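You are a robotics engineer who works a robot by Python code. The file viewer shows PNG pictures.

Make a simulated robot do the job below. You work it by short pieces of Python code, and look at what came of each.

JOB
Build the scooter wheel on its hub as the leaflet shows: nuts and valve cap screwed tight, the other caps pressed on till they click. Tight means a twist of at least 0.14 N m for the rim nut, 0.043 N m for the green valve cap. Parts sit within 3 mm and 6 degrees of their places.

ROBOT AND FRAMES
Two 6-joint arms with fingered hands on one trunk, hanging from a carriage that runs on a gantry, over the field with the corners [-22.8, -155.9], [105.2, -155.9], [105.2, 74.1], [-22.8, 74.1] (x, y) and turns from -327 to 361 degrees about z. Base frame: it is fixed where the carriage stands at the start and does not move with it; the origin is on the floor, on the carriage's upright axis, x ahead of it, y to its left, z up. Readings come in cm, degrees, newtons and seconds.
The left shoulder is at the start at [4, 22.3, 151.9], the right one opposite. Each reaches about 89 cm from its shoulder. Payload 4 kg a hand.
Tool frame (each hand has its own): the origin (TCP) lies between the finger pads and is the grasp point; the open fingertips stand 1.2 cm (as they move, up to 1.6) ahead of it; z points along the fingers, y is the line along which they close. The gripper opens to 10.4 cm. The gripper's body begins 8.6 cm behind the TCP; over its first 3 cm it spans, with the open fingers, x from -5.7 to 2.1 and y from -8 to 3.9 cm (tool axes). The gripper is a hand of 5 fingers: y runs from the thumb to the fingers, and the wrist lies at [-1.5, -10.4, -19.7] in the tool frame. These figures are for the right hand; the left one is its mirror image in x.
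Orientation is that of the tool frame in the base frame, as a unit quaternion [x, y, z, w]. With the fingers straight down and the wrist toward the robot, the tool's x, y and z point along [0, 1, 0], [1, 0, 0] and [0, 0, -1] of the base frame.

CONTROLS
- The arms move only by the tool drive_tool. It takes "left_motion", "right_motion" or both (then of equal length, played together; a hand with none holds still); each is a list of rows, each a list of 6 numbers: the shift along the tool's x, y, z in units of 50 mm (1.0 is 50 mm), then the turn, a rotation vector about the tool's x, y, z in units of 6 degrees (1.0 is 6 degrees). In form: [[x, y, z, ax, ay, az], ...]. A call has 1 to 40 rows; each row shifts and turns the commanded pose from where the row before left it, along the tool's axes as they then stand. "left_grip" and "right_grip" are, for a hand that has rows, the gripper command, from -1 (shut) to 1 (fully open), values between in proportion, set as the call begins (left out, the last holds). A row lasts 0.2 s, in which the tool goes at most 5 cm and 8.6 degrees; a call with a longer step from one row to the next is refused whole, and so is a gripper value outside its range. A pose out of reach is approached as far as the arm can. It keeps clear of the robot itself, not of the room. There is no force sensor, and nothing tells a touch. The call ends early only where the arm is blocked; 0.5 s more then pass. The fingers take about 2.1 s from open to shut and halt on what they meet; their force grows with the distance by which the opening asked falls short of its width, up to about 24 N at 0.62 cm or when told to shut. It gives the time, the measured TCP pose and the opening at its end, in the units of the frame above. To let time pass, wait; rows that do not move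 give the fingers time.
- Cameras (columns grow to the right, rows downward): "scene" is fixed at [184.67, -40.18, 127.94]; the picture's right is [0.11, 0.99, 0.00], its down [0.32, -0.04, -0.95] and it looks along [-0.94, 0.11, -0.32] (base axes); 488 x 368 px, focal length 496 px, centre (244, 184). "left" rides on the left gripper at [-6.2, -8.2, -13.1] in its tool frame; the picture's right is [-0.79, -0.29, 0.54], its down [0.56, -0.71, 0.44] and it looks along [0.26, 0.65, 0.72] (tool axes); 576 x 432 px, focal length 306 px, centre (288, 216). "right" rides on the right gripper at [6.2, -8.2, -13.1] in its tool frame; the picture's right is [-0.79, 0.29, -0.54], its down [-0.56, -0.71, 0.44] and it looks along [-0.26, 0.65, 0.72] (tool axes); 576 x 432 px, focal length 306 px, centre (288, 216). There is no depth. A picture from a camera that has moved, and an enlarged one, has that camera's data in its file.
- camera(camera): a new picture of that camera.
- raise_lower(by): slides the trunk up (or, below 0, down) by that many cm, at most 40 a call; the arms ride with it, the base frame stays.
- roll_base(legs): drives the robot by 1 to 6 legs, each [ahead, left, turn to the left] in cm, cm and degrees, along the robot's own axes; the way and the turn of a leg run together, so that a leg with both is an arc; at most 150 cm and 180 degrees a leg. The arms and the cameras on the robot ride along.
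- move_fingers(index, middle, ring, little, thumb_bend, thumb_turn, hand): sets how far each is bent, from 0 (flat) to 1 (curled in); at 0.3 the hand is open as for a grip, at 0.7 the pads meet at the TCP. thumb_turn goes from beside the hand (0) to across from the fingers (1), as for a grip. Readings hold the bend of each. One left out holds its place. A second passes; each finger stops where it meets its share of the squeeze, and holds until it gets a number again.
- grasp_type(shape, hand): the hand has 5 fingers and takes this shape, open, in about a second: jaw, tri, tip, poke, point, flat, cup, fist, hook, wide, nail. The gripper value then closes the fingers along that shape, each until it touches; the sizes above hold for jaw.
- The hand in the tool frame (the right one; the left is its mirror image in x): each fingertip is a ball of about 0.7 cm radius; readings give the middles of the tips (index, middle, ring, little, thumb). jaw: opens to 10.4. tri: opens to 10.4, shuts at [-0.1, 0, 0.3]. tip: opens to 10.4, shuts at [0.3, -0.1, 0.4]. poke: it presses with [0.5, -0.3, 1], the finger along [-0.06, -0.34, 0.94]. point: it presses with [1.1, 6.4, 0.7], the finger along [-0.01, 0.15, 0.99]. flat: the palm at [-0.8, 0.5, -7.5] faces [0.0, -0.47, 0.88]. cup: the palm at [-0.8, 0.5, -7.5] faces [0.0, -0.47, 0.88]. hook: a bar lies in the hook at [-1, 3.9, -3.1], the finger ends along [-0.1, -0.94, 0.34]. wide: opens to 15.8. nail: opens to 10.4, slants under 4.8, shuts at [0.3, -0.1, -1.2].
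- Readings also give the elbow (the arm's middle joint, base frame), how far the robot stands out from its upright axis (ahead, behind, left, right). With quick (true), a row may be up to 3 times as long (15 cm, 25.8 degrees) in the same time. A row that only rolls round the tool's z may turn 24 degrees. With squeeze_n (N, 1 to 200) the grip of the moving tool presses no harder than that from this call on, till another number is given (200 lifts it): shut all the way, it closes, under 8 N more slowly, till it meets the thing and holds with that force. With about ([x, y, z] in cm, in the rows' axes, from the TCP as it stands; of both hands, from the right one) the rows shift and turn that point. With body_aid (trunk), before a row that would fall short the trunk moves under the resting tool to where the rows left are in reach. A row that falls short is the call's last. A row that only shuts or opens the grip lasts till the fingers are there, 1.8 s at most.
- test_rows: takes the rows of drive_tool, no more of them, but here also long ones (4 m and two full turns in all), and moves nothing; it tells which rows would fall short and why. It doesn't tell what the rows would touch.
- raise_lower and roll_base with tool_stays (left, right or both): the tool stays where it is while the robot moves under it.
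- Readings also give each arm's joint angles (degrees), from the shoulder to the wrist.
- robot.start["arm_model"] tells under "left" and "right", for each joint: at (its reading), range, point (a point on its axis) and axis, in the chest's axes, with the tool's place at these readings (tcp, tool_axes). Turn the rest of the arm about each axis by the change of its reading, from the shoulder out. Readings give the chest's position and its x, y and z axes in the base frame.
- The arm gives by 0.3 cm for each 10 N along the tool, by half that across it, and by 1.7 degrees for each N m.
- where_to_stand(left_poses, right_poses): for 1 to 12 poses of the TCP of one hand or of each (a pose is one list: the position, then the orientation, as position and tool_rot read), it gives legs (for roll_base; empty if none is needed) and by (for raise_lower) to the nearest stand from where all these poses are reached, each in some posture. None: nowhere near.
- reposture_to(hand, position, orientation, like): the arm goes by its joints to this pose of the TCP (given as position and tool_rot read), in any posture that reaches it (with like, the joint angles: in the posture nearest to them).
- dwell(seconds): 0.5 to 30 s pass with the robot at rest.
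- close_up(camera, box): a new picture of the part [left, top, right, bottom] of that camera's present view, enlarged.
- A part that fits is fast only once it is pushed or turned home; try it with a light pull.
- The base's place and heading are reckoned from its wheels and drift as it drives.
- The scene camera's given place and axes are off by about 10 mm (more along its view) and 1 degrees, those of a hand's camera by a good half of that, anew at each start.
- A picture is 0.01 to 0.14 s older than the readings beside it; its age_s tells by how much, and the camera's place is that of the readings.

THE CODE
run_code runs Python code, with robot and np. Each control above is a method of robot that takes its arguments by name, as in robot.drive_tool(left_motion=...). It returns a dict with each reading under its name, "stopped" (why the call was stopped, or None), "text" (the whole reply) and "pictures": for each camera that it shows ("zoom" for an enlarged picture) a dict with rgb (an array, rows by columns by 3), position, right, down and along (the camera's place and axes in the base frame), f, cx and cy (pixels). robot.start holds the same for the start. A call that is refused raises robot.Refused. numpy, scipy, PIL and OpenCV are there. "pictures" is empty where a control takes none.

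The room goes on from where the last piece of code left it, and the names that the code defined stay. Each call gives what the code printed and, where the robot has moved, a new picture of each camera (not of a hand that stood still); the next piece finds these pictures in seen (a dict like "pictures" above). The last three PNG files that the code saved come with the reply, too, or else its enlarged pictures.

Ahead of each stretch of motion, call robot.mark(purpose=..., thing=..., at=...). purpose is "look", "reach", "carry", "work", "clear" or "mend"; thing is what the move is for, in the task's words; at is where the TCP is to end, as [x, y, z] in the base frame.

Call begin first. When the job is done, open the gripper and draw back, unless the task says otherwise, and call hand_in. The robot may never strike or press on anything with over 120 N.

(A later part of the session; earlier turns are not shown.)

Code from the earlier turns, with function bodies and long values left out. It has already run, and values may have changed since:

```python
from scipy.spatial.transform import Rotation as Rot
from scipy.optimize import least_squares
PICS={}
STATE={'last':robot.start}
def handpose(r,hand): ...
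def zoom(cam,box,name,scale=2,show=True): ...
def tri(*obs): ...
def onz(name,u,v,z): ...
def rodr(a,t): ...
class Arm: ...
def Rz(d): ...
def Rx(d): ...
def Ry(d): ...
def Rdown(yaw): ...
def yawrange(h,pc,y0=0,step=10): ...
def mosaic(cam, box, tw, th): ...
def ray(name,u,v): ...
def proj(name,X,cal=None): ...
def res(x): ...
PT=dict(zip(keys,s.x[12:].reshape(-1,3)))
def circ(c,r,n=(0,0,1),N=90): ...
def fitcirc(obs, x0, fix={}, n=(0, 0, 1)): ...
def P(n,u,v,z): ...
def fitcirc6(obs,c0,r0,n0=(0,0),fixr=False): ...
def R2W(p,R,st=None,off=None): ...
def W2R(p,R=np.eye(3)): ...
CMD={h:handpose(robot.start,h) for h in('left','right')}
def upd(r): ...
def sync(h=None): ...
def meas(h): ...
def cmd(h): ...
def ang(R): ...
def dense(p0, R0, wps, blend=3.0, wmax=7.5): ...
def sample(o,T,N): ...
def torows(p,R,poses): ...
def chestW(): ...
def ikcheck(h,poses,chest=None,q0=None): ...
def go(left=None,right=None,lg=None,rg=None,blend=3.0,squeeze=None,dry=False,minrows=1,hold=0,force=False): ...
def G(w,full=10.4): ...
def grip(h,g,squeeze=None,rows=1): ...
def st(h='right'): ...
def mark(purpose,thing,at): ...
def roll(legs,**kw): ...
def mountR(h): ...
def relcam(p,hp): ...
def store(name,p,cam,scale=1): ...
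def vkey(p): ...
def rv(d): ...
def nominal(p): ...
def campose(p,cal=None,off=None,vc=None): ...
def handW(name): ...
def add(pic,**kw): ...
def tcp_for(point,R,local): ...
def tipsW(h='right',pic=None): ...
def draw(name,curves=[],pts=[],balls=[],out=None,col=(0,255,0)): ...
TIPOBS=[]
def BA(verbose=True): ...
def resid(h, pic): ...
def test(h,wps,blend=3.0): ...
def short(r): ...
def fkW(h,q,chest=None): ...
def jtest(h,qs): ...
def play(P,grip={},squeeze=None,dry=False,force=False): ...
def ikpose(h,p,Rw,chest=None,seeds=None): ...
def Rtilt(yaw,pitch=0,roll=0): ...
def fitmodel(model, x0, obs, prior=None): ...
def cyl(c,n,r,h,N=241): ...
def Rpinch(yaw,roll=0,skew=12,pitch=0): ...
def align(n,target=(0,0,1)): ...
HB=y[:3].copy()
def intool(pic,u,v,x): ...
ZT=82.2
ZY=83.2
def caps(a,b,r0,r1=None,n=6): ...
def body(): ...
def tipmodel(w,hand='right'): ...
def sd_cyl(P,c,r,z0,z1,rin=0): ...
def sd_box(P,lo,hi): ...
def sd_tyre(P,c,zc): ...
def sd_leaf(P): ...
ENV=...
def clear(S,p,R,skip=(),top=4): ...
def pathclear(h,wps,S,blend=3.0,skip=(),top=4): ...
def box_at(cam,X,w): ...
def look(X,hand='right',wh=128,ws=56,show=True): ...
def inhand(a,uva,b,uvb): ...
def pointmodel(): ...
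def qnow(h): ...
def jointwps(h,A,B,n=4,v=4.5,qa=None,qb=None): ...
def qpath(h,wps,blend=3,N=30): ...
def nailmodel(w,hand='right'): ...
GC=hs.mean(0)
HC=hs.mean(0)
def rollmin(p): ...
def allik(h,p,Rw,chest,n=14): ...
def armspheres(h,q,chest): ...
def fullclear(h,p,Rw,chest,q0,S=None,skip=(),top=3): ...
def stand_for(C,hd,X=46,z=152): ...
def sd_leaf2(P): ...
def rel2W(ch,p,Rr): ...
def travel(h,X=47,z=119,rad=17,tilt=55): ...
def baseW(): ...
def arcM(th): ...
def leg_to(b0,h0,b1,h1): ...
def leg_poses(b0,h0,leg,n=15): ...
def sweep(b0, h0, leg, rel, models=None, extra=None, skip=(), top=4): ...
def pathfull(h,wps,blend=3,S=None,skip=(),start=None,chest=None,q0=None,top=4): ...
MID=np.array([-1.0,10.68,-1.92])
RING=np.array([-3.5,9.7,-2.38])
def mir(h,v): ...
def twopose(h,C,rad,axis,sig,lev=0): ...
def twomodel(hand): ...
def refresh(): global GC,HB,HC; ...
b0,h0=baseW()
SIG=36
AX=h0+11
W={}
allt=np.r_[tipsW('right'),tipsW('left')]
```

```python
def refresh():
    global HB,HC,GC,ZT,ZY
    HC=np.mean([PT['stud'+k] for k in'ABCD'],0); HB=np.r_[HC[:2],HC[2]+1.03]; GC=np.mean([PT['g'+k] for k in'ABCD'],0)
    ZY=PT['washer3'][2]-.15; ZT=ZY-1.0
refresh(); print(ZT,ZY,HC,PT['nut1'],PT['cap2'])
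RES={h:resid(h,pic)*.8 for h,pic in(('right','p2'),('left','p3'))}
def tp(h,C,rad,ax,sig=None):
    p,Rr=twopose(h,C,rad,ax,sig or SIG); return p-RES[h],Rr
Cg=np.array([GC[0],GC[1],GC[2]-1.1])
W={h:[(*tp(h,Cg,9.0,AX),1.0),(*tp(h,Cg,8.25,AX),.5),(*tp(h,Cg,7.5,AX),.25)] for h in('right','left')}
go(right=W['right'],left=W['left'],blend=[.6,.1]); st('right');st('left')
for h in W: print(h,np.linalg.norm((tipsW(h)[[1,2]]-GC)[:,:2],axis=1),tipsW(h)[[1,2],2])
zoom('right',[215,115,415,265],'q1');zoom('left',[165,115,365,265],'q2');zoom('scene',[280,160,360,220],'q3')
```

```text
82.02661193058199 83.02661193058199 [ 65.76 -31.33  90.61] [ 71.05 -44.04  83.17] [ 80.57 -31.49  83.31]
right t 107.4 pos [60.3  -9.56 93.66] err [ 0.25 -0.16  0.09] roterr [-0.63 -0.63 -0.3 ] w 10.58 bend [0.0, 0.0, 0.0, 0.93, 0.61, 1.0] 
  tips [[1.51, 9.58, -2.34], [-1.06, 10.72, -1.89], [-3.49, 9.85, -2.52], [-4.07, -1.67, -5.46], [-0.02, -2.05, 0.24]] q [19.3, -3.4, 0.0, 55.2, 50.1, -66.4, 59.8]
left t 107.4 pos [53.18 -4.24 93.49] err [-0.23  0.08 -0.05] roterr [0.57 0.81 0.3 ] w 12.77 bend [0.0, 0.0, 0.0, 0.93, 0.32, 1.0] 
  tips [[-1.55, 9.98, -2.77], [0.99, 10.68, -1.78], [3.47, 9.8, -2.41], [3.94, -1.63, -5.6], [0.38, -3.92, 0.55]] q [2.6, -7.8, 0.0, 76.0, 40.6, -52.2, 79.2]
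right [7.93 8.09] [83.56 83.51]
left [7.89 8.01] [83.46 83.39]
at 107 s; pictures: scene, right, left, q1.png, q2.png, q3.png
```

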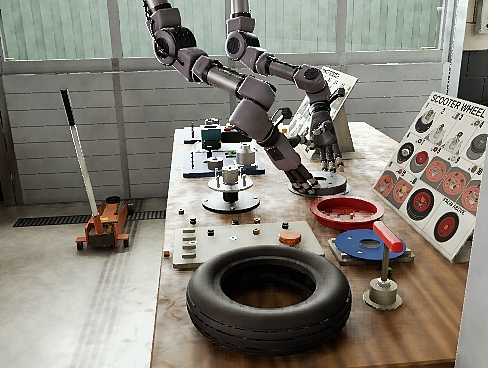

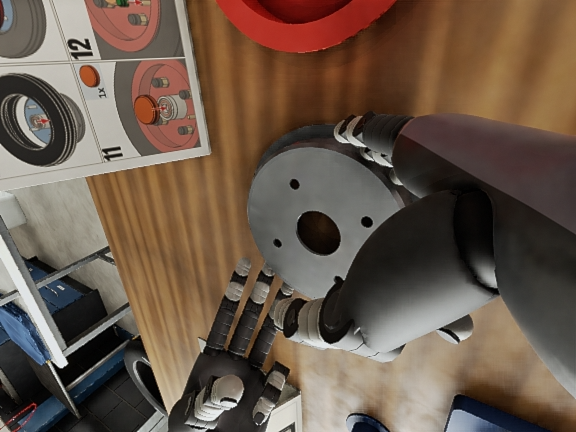

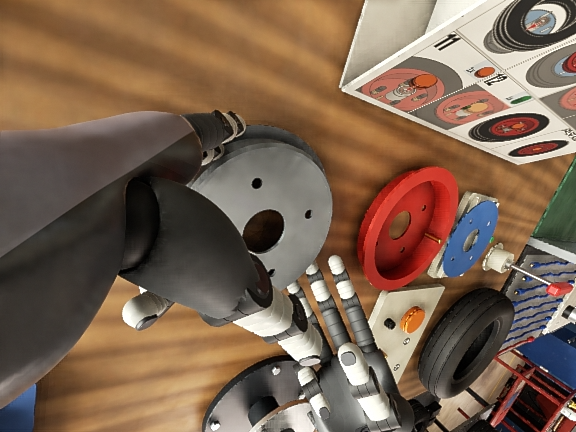

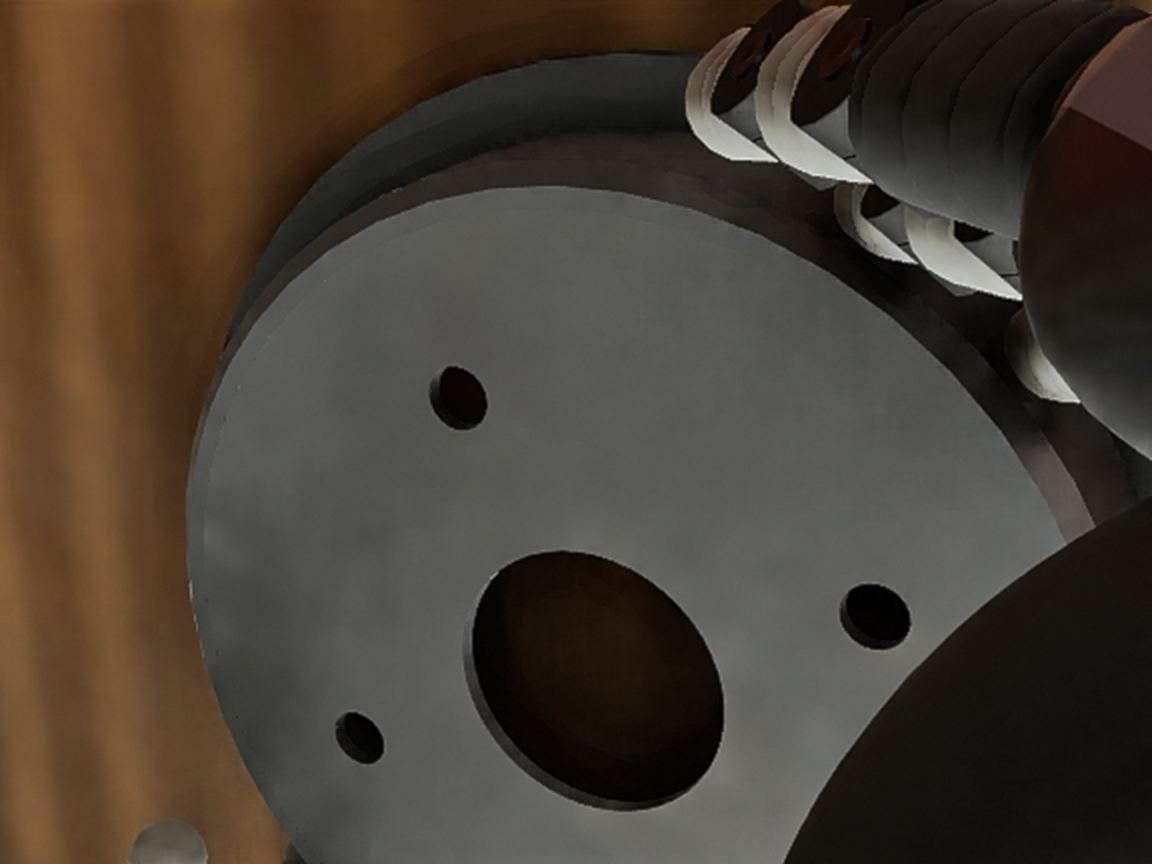

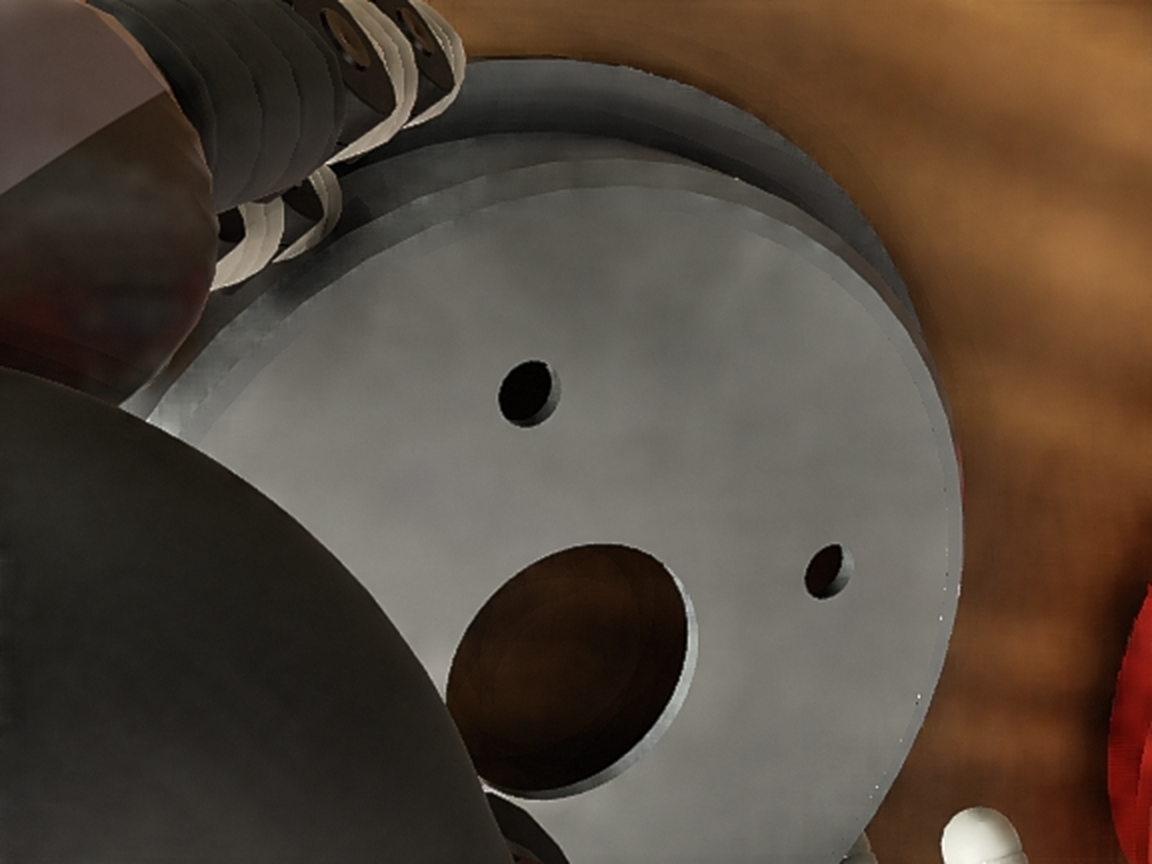

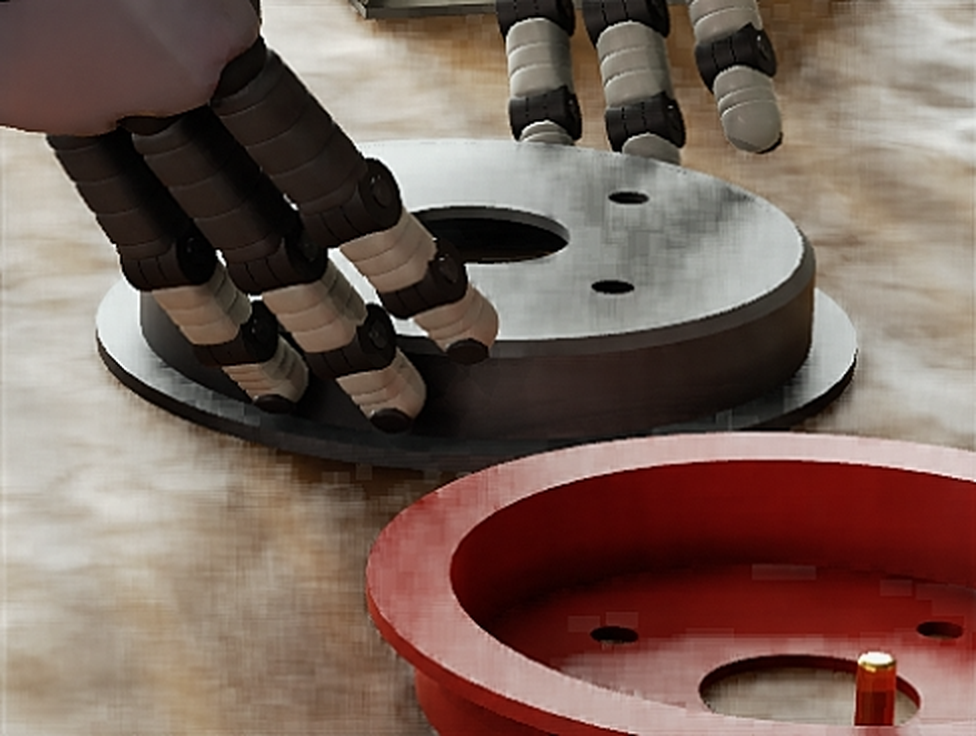

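```python
def trunk(by):
    z0=STATE['last']['chest position'][2]
    r=upd(robot.raise_lower(by=by)); dz=r['chest position'][2]-z0
    print('trunk',r['chest position'],r['trunk travel left (down, up)'])
    for h in CMD: CMD[h]=(CMD[h][0]+[0,0,by],CMD[h][1])
    return r
W={h:[(*tp(h,Cg,7.05,AX),.25)] for h in('right','left')}
go(right=W['right'],left=W['left']); st('right');st('left')
mark('carry','grey rim half',twopose('right',[HC[0],HC[1],86.8],8,72,SIG)[0])
trunk(1.5); st('right');st('left')
zoom('scene',[280,160,360,220],'q3')
```

```text
right t 108.3 pos [60.14 -9.31 93.59] err [ 0.45 -0.18  0.02] roterr [-0.89 -1.02 -0.43] w 10.59 bend [0.0, 0.0, 0.0, 0.93, 0.61, 1.0] 
  tips [[1.51, 9.58, -2.34], [-0.97, 10.83, -2.21], [-3.42, 9.9, -2.77], [-4.07, -1.67, -5.46], [-0.02, -2.05, 0.24]] q [19.2, -4.0, 0.0, 55.5, 49.0, -66.1, 60.3]
left t 108.3 pos [53.31 -4.39 93.44] err [-0.46  0.2  -0.1 ] roterr [0.86 1.28 0.33] w 12.75 bend [0.0, 0.0, 0.0, 0.93, 0.32, 1.0] 
  tips [[-1.55, 9.98, -2.77], [0.96, 10.81, -2.06], [3.46, 9.9, -2.54], [3.94, -1.63, -5.6], [0.38, -3.92, 0.55]] q [2.7, -8.3, 0.0, 75.9, 39.3, -52.1, 79.6]
trunk [20.08, -41.08, 153.24] [-70.7, 9.3]
right t 109.3 pos [60.03 -9.39 95.02] err [ 0.34 -0.26 -0.05] roterr [-1.01 -1.23 -0.32] w 10.91 bend [0.0, 0.0, 0.0, 0.93, 0.32, 1.0] 
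  tips [[1.51, 9.58, -2.34], [-1.03, 11.16, -2.56], [-3.39, 9.93, -2.62], [-4.07, -1.67, -5.46], [-0.11, -2.45, 0.54]] q [18.9, -4.0, 0.0, 56.2, 48.7, -66.5, 60.6]
left t 109.3 pos [53.54 -4.54 94.94] err [-0.23  0.05 -0.1 ] roterr [0.59 1.16 0.07] w 12.8 bend [0.0, 0.0, 0.0, 0.93, 0.32, 1.0] 
  tips [[-1.55, 9.98, -2.77], [1.07, 10.94, -2.28], [3.52, 10.02, -2.5], [3.94, -1.63, -5.6], [0.38, -3.92, 0.55]] q [2.8, -8.4, 0.0, 76.1, 39.4, -52.3, 79.7]
at 109 s; pictures: scene, right, left, q3.png
```

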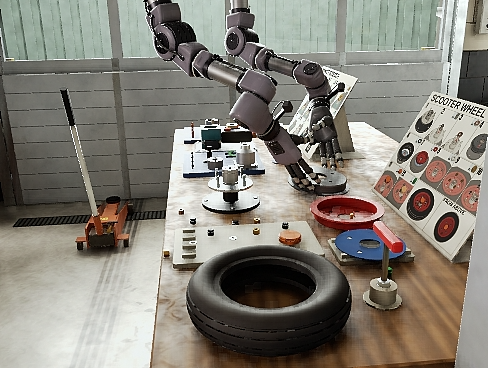

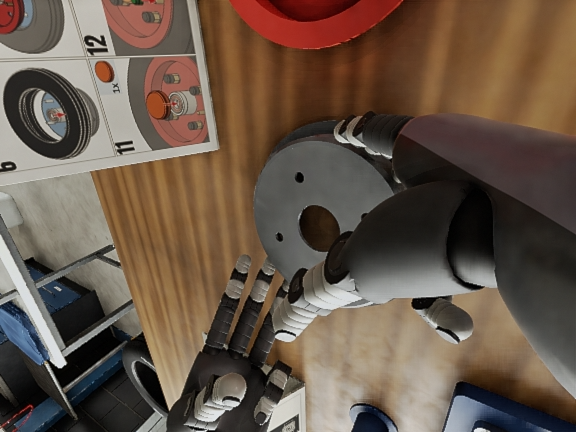

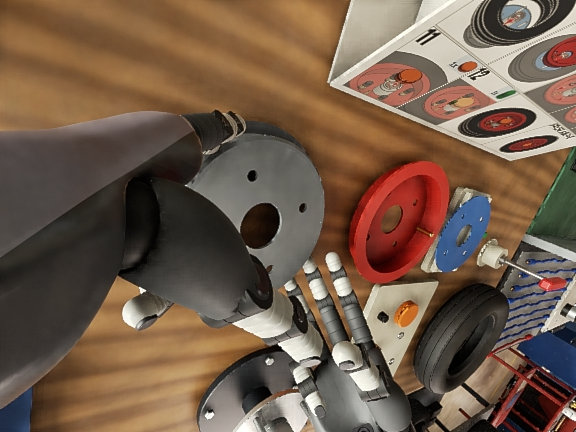

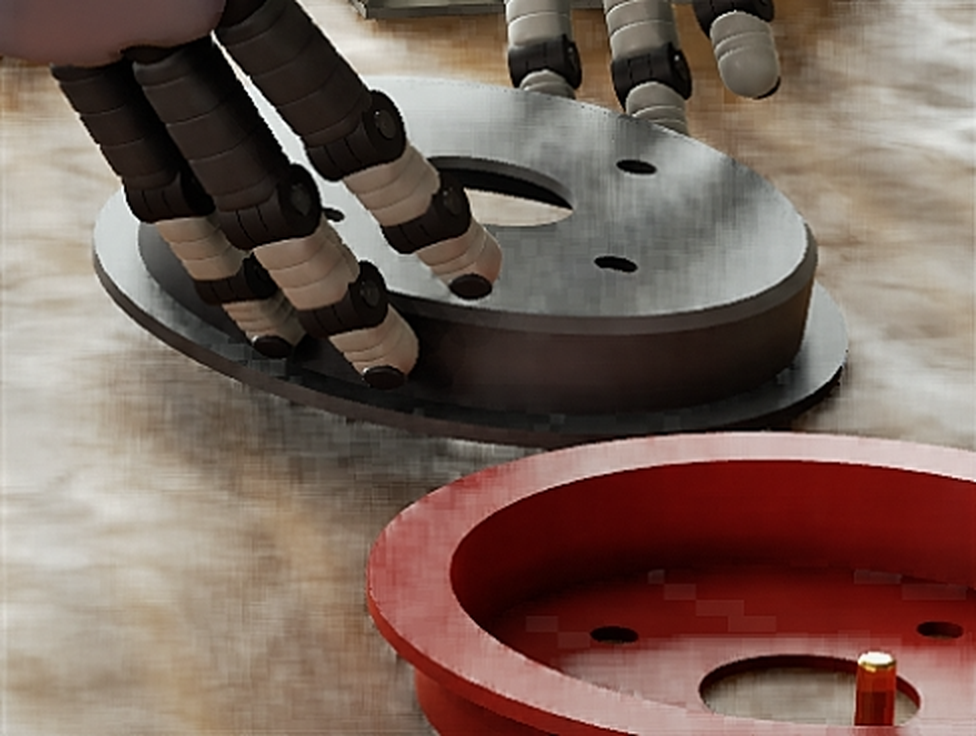

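```python
zoom('right',[235,115,435,265],'q1');zoom('left',[165,115,365,265],'q2');zoom('scene',[280,160,360,220],'q4')
```

```text
at 109 s; pictures: q1.png, q2.png, q4.png
```

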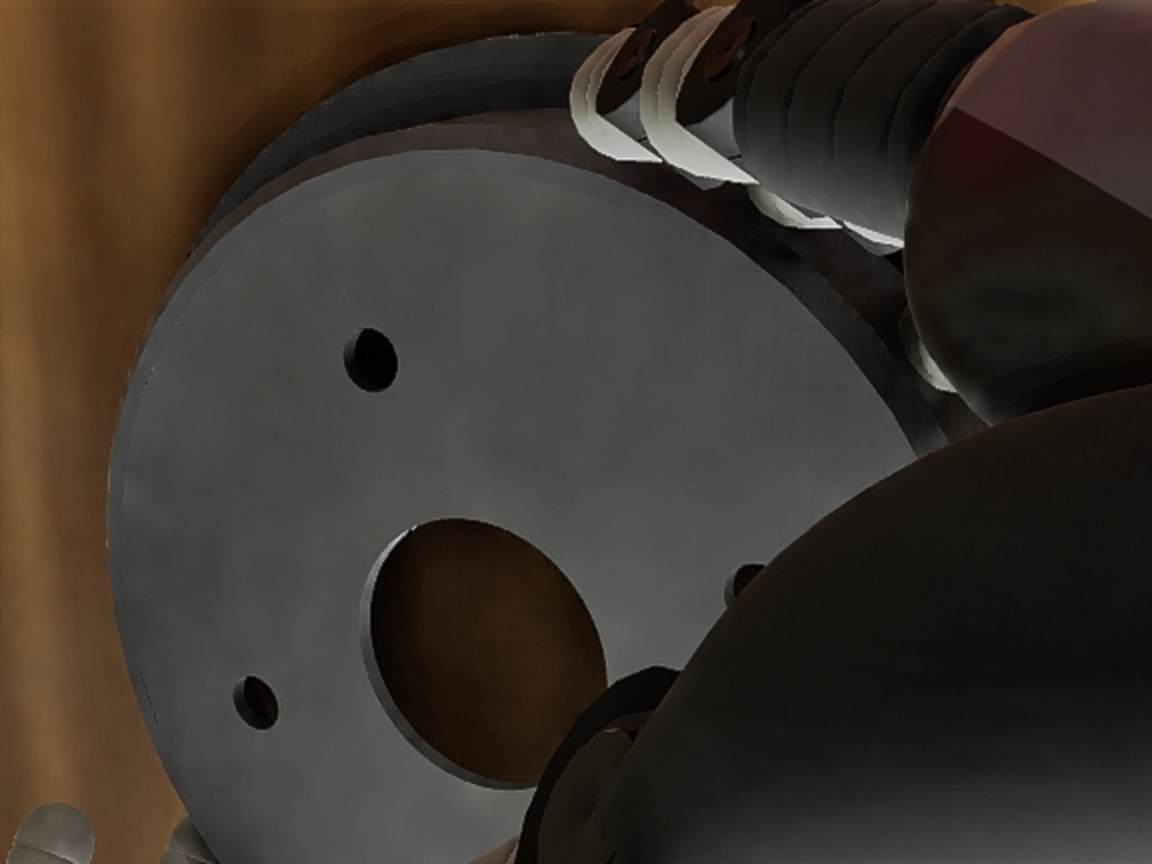

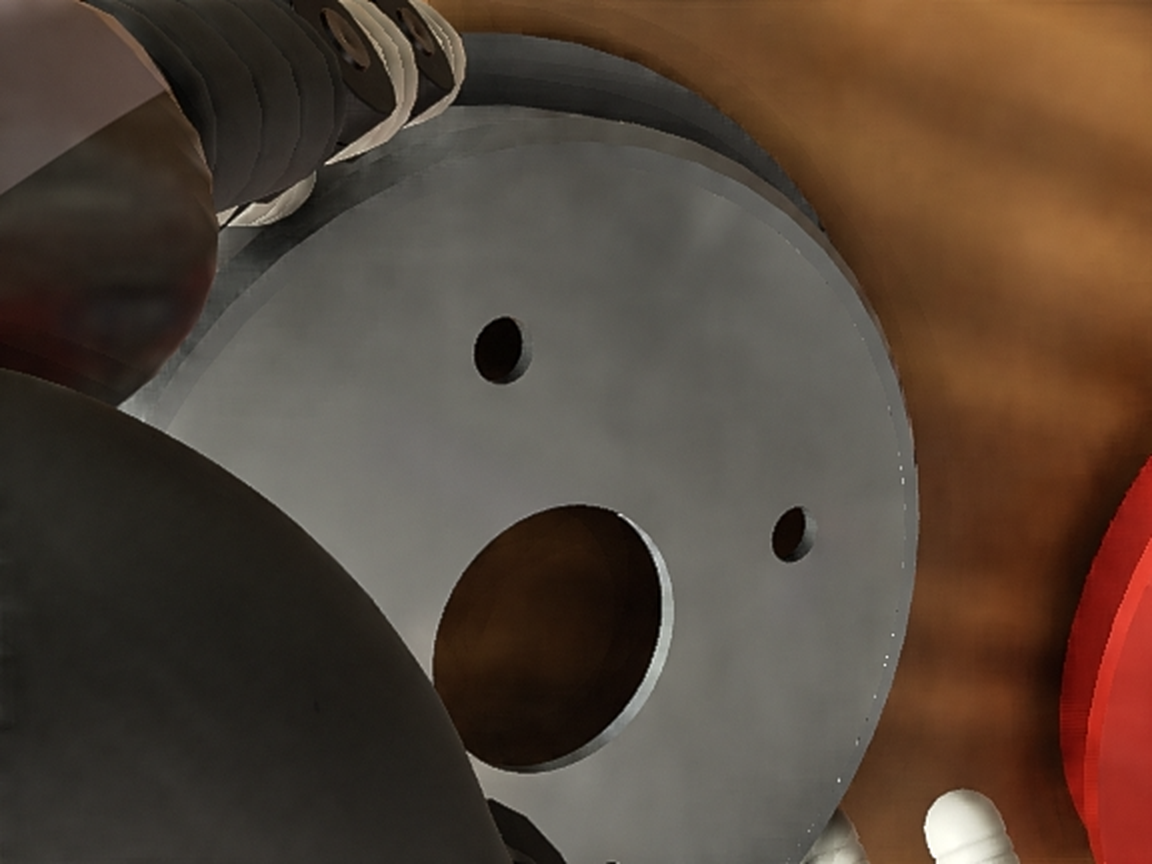

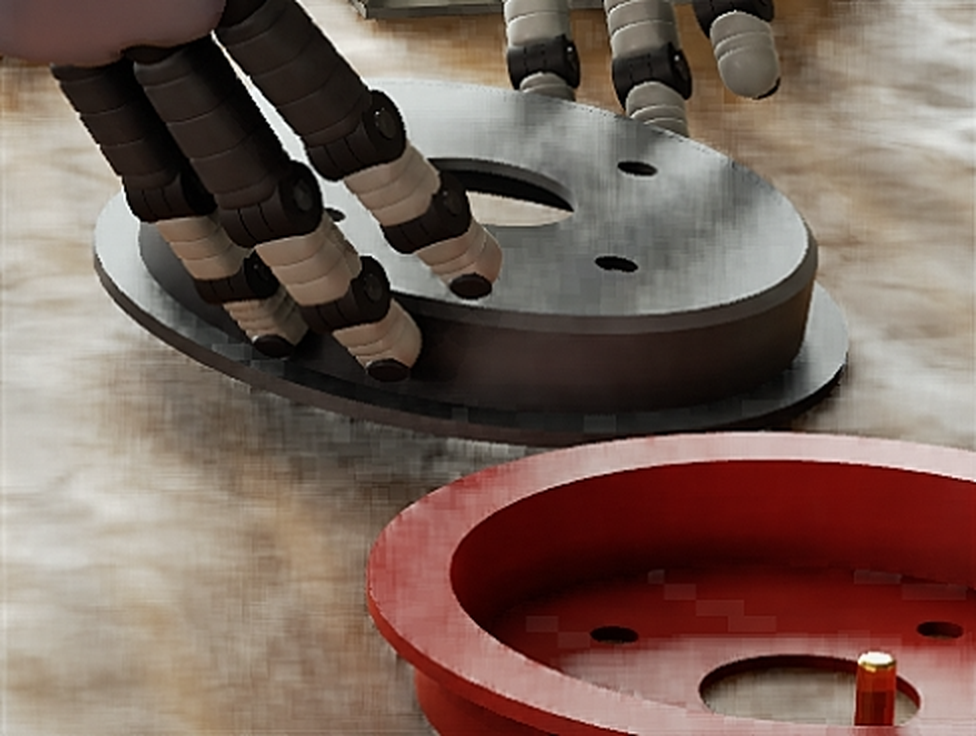

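```python
def fitwheel(holes,c0,a0,bore=[],rb=2.12,prior_n=None):
    # holes: (pic, index 0..3, u, v), index k at angle a0+90k ; bore: (pic,[(u,v)..])
    def pose(x): return x[:3],rv(np.r_[x[3:5],0])@Rz(x[5])
    def rs(x):
        c,Rr=pose(x); r=[]
        for n,k,u_,v_ in holes:
            X=c+Rr@(4.6*np.array([np.cos(k*np.pi/2),np.sin(k*np.pi/2),0])); cc,_=campose(PICS[n]); s=np.linalg.norm(X-cc)/(PICS[n]['f']*PICS[n]['scale'])
            r+=list((proj(n,X)-[u_,v_])*s/max(.03,1.5*s))
        for n,pts in bore:
            C=proj(n,circ(c,rb,Rr[:,2],241)); cc,_=campose(PICS[n]); s=np.linalg.norm(c-cc)/(PICS[n]['f']*PICS[n]['scale'])
            for q in pts:
                i=min(np.argmin(((C-q)**2).sum(1)),len(C)-2); t=C[i+1]-C[i]; t/=np.linalg.norm(t); d=np.array(q)-C[i]; r.append((t[0]*d[1]-t[1]*d[0])*s/max(.04,2*s))
        return np.array(r)
    s=least_squares(rs,np.r_[c0,0,0,a0]); sd=np.sqrt(np.diag(np.linalg.pinv(s.jac.T@s.jac)))
    print('wheel',s.x,'+-',sd,'rms',round(float(np.sqrt(np.mean(s.fun**2))),2))
    return pose(s.x)+(s.x[5],)
c,Rw,a=fitwheel([('q1',0,371,360),('q1',1,256,702),('q2',1,503,350),('q2',0,794,534),('q4',0,615,263),('q4',1,637,168)],GC+[0,0,1.3],26,
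  bore=[('q1',[(360,620),(450,518),(607,690),(500,789)]),('q2',[(433,670),(580,504),(674,610),(530,773)])])
fl=circ(c-2.55*Rw[:,2],8.55,Rw[:,2]); print('lowest',fl[:,2].min(),'table',ZT)
fw=Rz(AX)[:,0]; print('tilt fwd/left',np.degrees(Rw[:,2]@Rz(AX))[:2])
for h in('right','left'): print(h,((tipsW(h)[[1,2]]-c)@Rw)@Rz(AX-a))
```

```text
wheel [57.55 -5.92 85.69 -6.21  3.97 25.32] +- [0.02 0.01 0.03 0.53 0.33 0.21] rms 0.78
lowest 82.06143496674632 table 82.02661193058199
tilt fwd/left [7.33 0.5 ]
right [[ 1.41 -8.28 -0.94]
 [-1.21 -7.85 -1.03]]
left [[ 1.36  7.9  -0.75]
 [-1.23  7.68 -1.14]]
at 109 s; pictures: none, as the robot has not moved
```

```python
trunk(1.5); st('right');st('left')
zoom('scene',[280,155,360,215],'q4')
```

```text
trunk [19.95, -41.09, 154.75] [-72.2, 7.8]
right t 110.4 pos [60.25 -9.46 96.4 ] err [ 0.56 -0.33 -0.17] roterr [-1.37 -1.4  -0.36] w 12.1 bend [0.0, 0.01, 0.0, 0.93, 0.03, 1.0] 
  tips [[1.51, 9.58, -2.34], [-0.98, 10.62, -1.85], [-3.51, 9.72, -2.44], [-4.07, -1.67, -5.46], [-0.16, -3.61, 0.59]] q [18.8, -4.0, 0.0, 56.4, 48.3, -66.3, 60.8]
left t 110.4 pos [53.35 -4.56 96.45] err [-0.42  0.03 -0.09] roterr [0.89 1.41 0.25] w 12.84 bend [0.0, 0.0, 0.0, 0.93, 0.32, 1.0] 
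  tips [[-1.55, 9.98, -2.77], [1.01, 10.75, -2.07], [3.51, 9.79, -2.49], [3.94, -1.63, -5.6], [0.38, -3.92, 0.55]] q [2.5, -8.4, 0.0, 76.4, 38.9, -52.3, 80.0]
at 111 s; pictures: scene, right, left, q4.png
```

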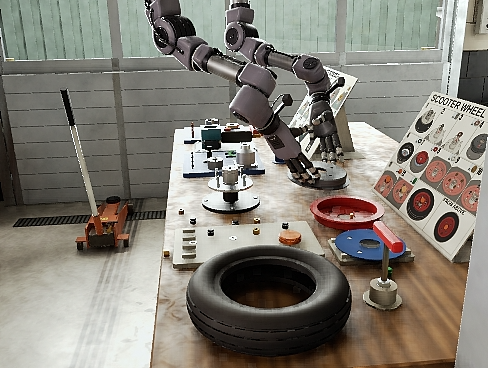

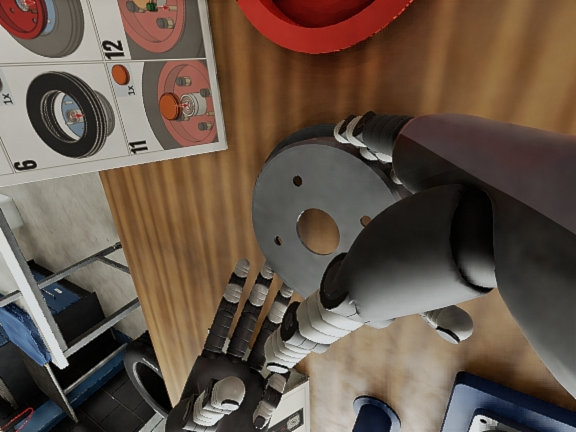

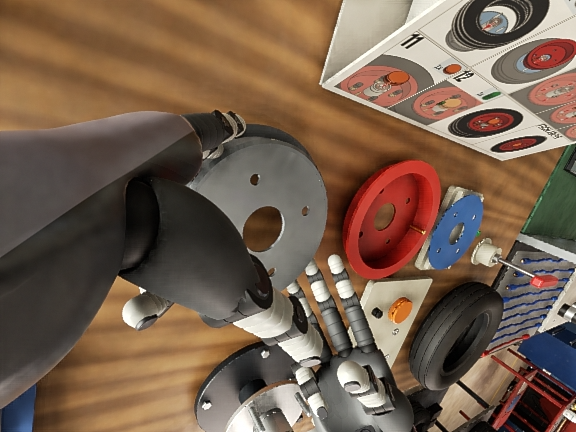

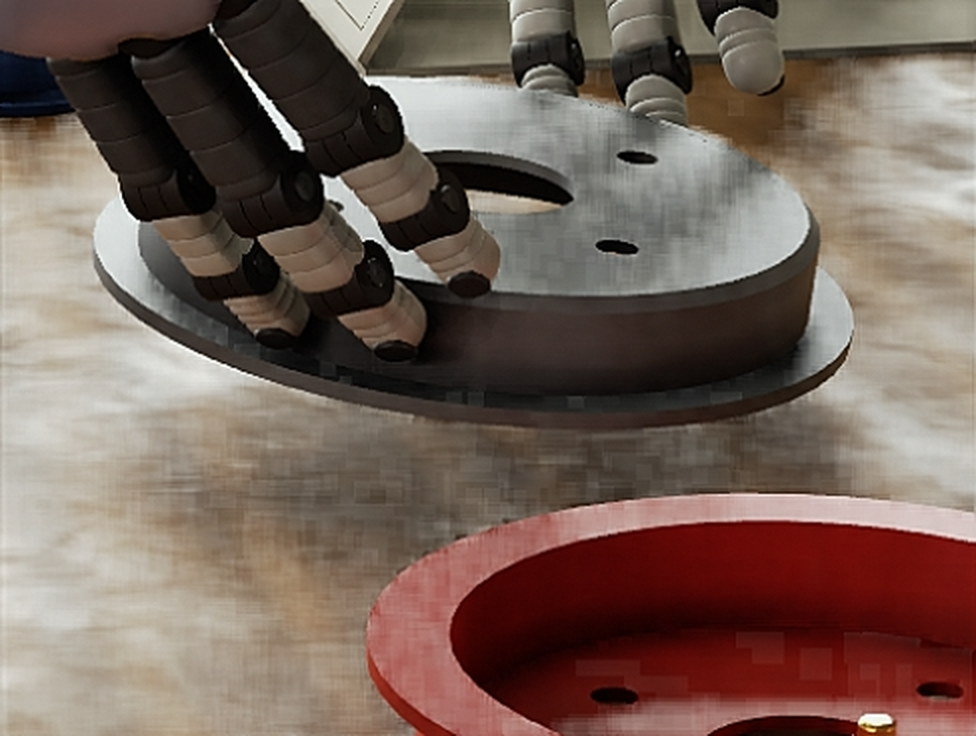

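```python
trunk(7.5); st('right');st('left')
zoom('right',[235,145,395,265],'q1');zoom('left',[205,160,365,280],'q2');zoom('scene',[282,124,362,184],'q4')
```

```text
trunk [19.99, -41.03, 162.53] [-79.7, 0.3]
right t 114.1 pos [ 59.94  -9.24 104.08] err [ 0.25 -0.11  0.01] roterr [-0.17 -0.1  -0.16] w 12.48 bend [0.0, 0.0, 0.0, 0.93, 0.32, 1.0] 
  tips [[1.51, 9.58, -2.34], [-0.98, 10.55, -1.97], [-3.51, 9.72, -2.44], [-4.07, -1.67, -5.46], [-0.23, -4.0, 0.66]] q [19.6, -3.9, 0.0, 54.3, 50.7, -66.2, 59.4]
left t 114.1 pos [ 53.76  -4.72 104.18] err [-0.01 -0.13  0.14] roterr [-0.08  0.05  0.12] w 12.77 bend [0.0, 0.0, 0.0, 0.93, 0.32, 1.0] 
  tips [[-1.55, 9.98, -2.77], [0.98, 10.65, -1.82], [3.54, 9.74, -2.37], [3.94, -1.63, -5.6], [0.38, -3.92, 0.55]] q [3.1, -8.2, 0.0, 75.1, 41.6, -51.8, 78.5]
at 114 s; pictures: scene, right, left, q1.png, q2.png, q4.png
```

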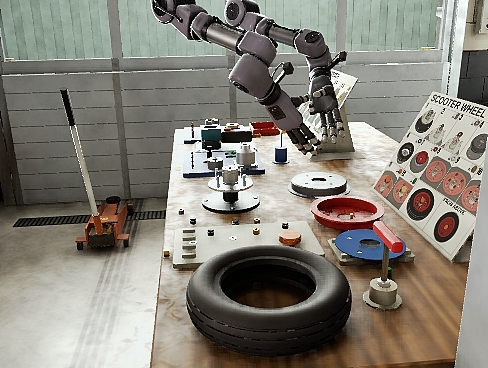

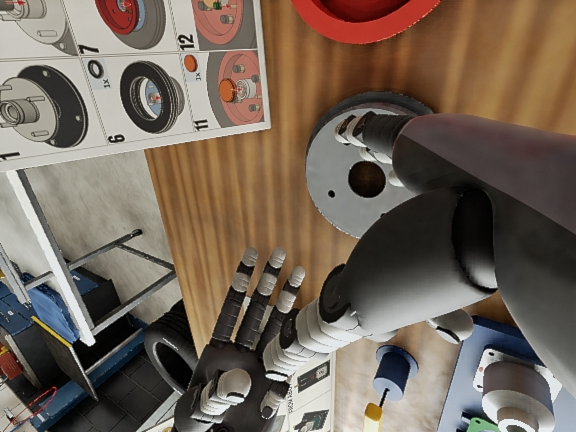

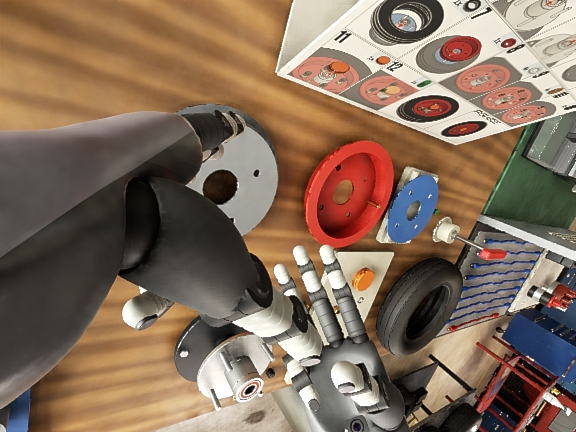

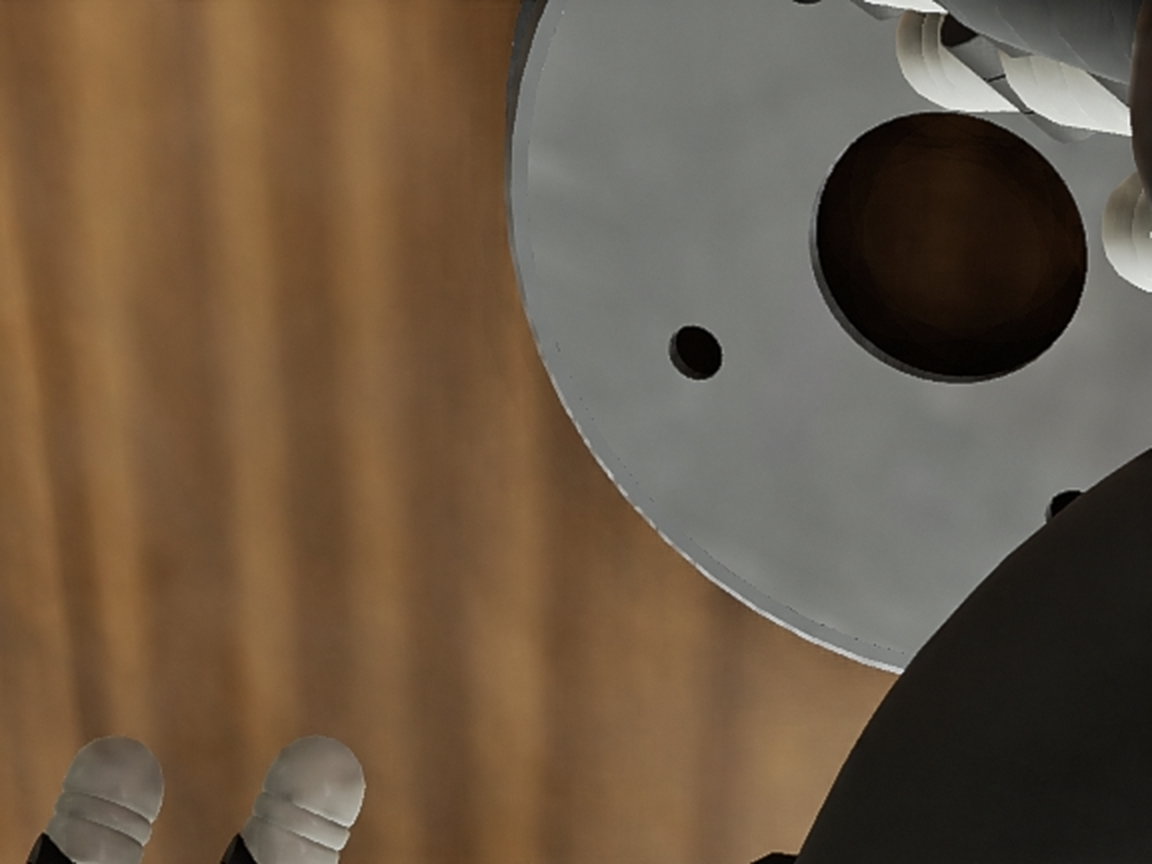

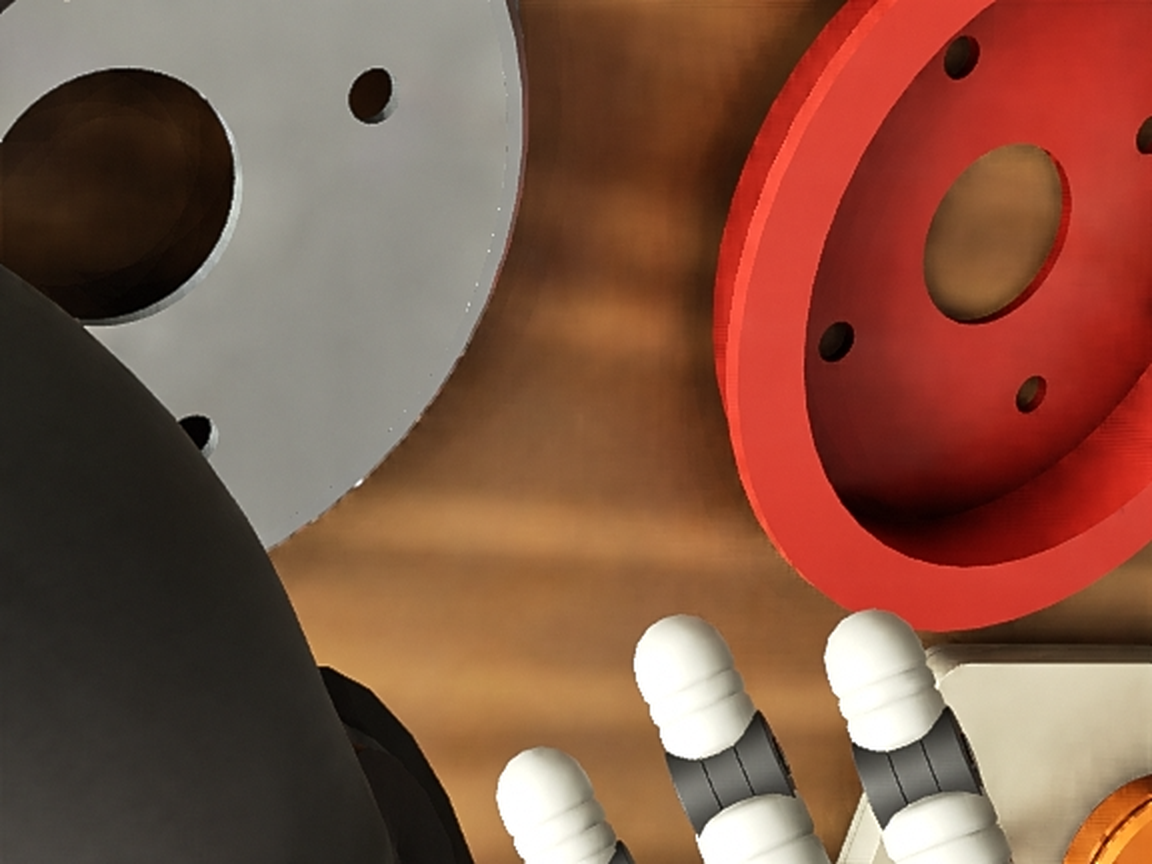

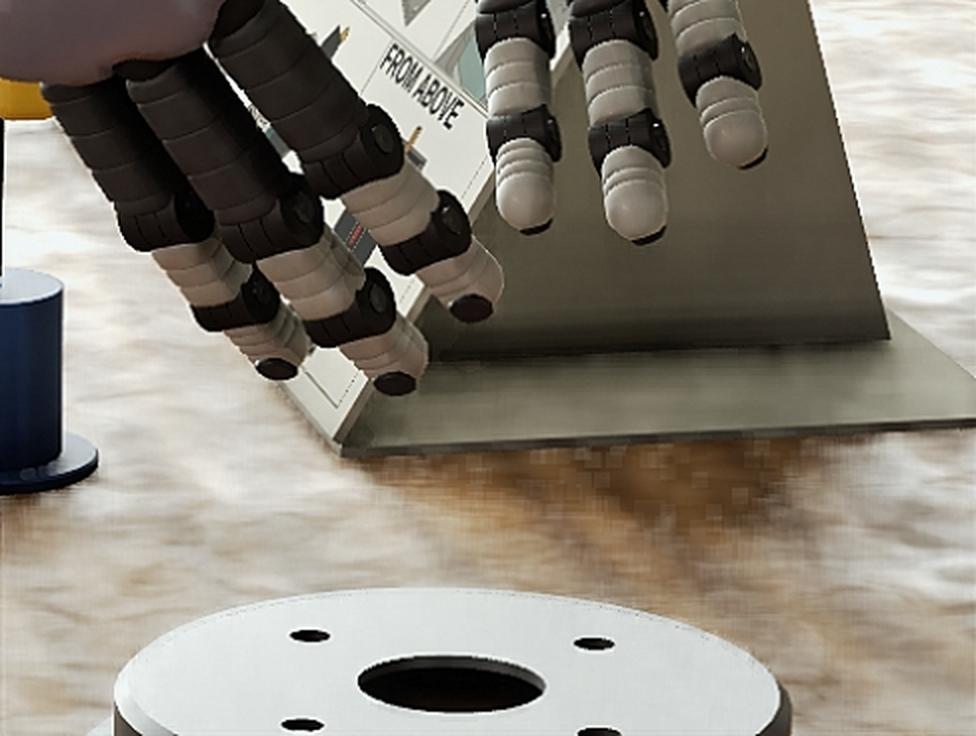

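```python
import inspect, time
r=robot.camera(camera='scene')
print(r['text'])
```

```text
zoom (cam, box, name, scale=2, show=True)
least_squares (fun, x0, jac='2-point', bounds=(-inf, inf), method='trf', ftol=1e-08, xtol=1e-08, gtol=1e-08, x_scale=None, loss='linear', f_scale=1.0, diff_step=None, tr_solver=None, tr_options=None, jac_sparsity=None, max_nfev=None, verbose=0, args=(), kwargs=None, callback=None, workers=None)
handpose (r, hand)
store (name, p, cam, scale=1)
ray (name, u, v)
tri (*obs)
onz (name, u, v, z)
rodr (a, t)
Rz (d)
Rx (d)
Ry (d)
Rdown (yaw)
P (n, u, v, z)
yawrange (h, pc, y0=0, step=10)
mosaic (cam, box, tw, th)
campose (p, cal=None, off=None, vc=None)
proj (name, X, cal=None)
res (x)
circ (c, r, n=(0, 0, 1), N=90)
fitcirc (obs, x0, fix={}, n=(0, 0, 1))
fitcirc6 (obs, c0, r0, n0=(0, 0), fixr=False)
R2W (p, R, st=None, off=None)
W2R (p, R=array([[1., 0., 0.],
       [0., 1., 0.],
       [0., 0., 1.]]))
upd (r)
sync (h=None)
meas (h)
cmd (h)
ang (R)
dense (p0, R0, wps, blend=3.0, wmax=7.5)
sample (o, T, N)
torows (p, R, poses)
chestW ()
ikcheck (h, poses, chest=None, q0=None)
play (P, grip={}, squeeze=None, dry=False, force=False)
G (w, full=10.4)
grip (h, g, squeeze=None, rows=1)
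st (h='right')
mark (purpose, thing, at)
roll (legs, **kw)
mountR (h)
relcam (p, hp)
vkey (p)
rv (d)
nominal (p)
handW (name)
add (pic, **kw)
BA (verbose=True)
tcp_for (point, R, local)
tipsW (h='right', pic=None)
draw (name, curves=[], pts=[], balls=[], out=None, col=(0, 255, 0))
resid (h, pic)
test (h, wps, blend=3.0)
short (r)
fkW (h, q, chest=None)
jtest (h, qs)
ikpose (h, p, Rw, chest=None, seeds=None)
Rtilt (yaw, pitch=0, roll=0)
fitmodel (model, x0, obs, prior=None)
cyl (c, n, r, h, N=241)
Rpinch (yaw, roll=0, skew=12, pitch=0)
align (n, target=(0, 0, 1))
intool (pic, u, v, x)
caps (a, b, r0, r1=None, n=6)
body ()
tipmodel (w, hand='right')
sd_cyl (P, c, r, z0, z1, rin=0)
sd_box (P, lo, hi)
sd_tyre (P, c, zc)
sd_leaf (P)
clear (S, p, R, skip=(), top=4)
pathclear (h, wps, S, blend=3.0, skip=(), top=4)
box_at (cam, X, w)
look (X, hand='right', wh=128, ws=56, show=True)
inhand (a, uva, b, uvb)
pointmodel ()
qnow (h)
jointwps (h, A, B, n=4, v=4.5, qa=None, qb=None)
qpath (h, wps, blend=3, N=30)
nailmodel (w, hand='right')
twopose (h, C, rad, axis, sig, lev=0)
rollmin (p)
allik (h, p, Rw, chest, n=14)
twomodel (hand)
armspheres (h, q, chest)
fullclear (h, p, Rw, chest, q0, S=None, skip=(), top=3)
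stand_for (C, hd, X=46, z=152)
sd_leaf2 (P)
rel2W (ch, p, Rr)
travel (h, X=47, z=119, rad=17, tilt=55)
baseW ()
arcM (th)
leg_to (b0, h0, b1, h1)
leg_poses (b0, h0, leg, n=15)
sweep (b0, h0, leg, rel, models=None, extra=None, skip=(), top=4)
pathfull (h, wps, blend=3, S=None, skip=(), start=None, chest=None, q0=None, top=4)
mir (h, v)
refresh ()
tp (h, C, rad, ax, sig=None)
trunk (by)
fitwheel (holes, c0, a0, bore=[], rb=2.12, prior_n=None)
taken
at 114 s; pictures: none, as the robot has not moved
```

```python
a=zoom('scene',[120,60,440,300],'s_now')
b=zoom('right',[0,0,576,432],'r_now')
c=zoom('left',[0,0,576,432],'l_now')
print(STATE['last']['text'])
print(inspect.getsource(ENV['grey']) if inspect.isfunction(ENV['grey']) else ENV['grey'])
```

```text
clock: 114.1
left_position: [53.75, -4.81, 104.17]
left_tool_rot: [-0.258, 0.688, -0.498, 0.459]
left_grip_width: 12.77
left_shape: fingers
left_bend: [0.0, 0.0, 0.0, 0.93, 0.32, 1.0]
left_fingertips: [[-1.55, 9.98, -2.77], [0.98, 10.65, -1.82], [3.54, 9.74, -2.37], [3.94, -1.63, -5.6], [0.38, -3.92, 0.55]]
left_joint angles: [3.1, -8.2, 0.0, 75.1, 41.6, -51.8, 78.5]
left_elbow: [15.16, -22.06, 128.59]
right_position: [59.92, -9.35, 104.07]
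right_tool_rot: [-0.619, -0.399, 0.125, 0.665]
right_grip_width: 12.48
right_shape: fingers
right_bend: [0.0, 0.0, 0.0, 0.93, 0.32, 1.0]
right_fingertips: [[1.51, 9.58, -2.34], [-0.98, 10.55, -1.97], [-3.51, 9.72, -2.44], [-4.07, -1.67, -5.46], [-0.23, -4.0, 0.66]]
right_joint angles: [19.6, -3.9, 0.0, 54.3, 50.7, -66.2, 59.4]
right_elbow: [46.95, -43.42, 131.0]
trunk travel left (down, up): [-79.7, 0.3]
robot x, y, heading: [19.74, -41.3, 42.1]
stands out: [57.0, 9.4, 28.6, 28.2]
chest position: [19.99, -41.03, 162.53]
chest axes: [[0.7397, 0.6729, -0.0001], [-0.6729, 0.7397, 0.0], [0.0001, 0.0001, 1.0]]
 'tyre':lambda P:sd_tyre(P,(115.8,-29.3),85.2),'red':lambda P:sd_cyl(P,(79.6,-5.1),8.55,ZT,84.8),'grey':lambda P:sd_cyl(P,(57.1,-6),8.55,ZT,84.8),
at 114 s; pictures: s_now.png, r_now.png, l_now.png
```

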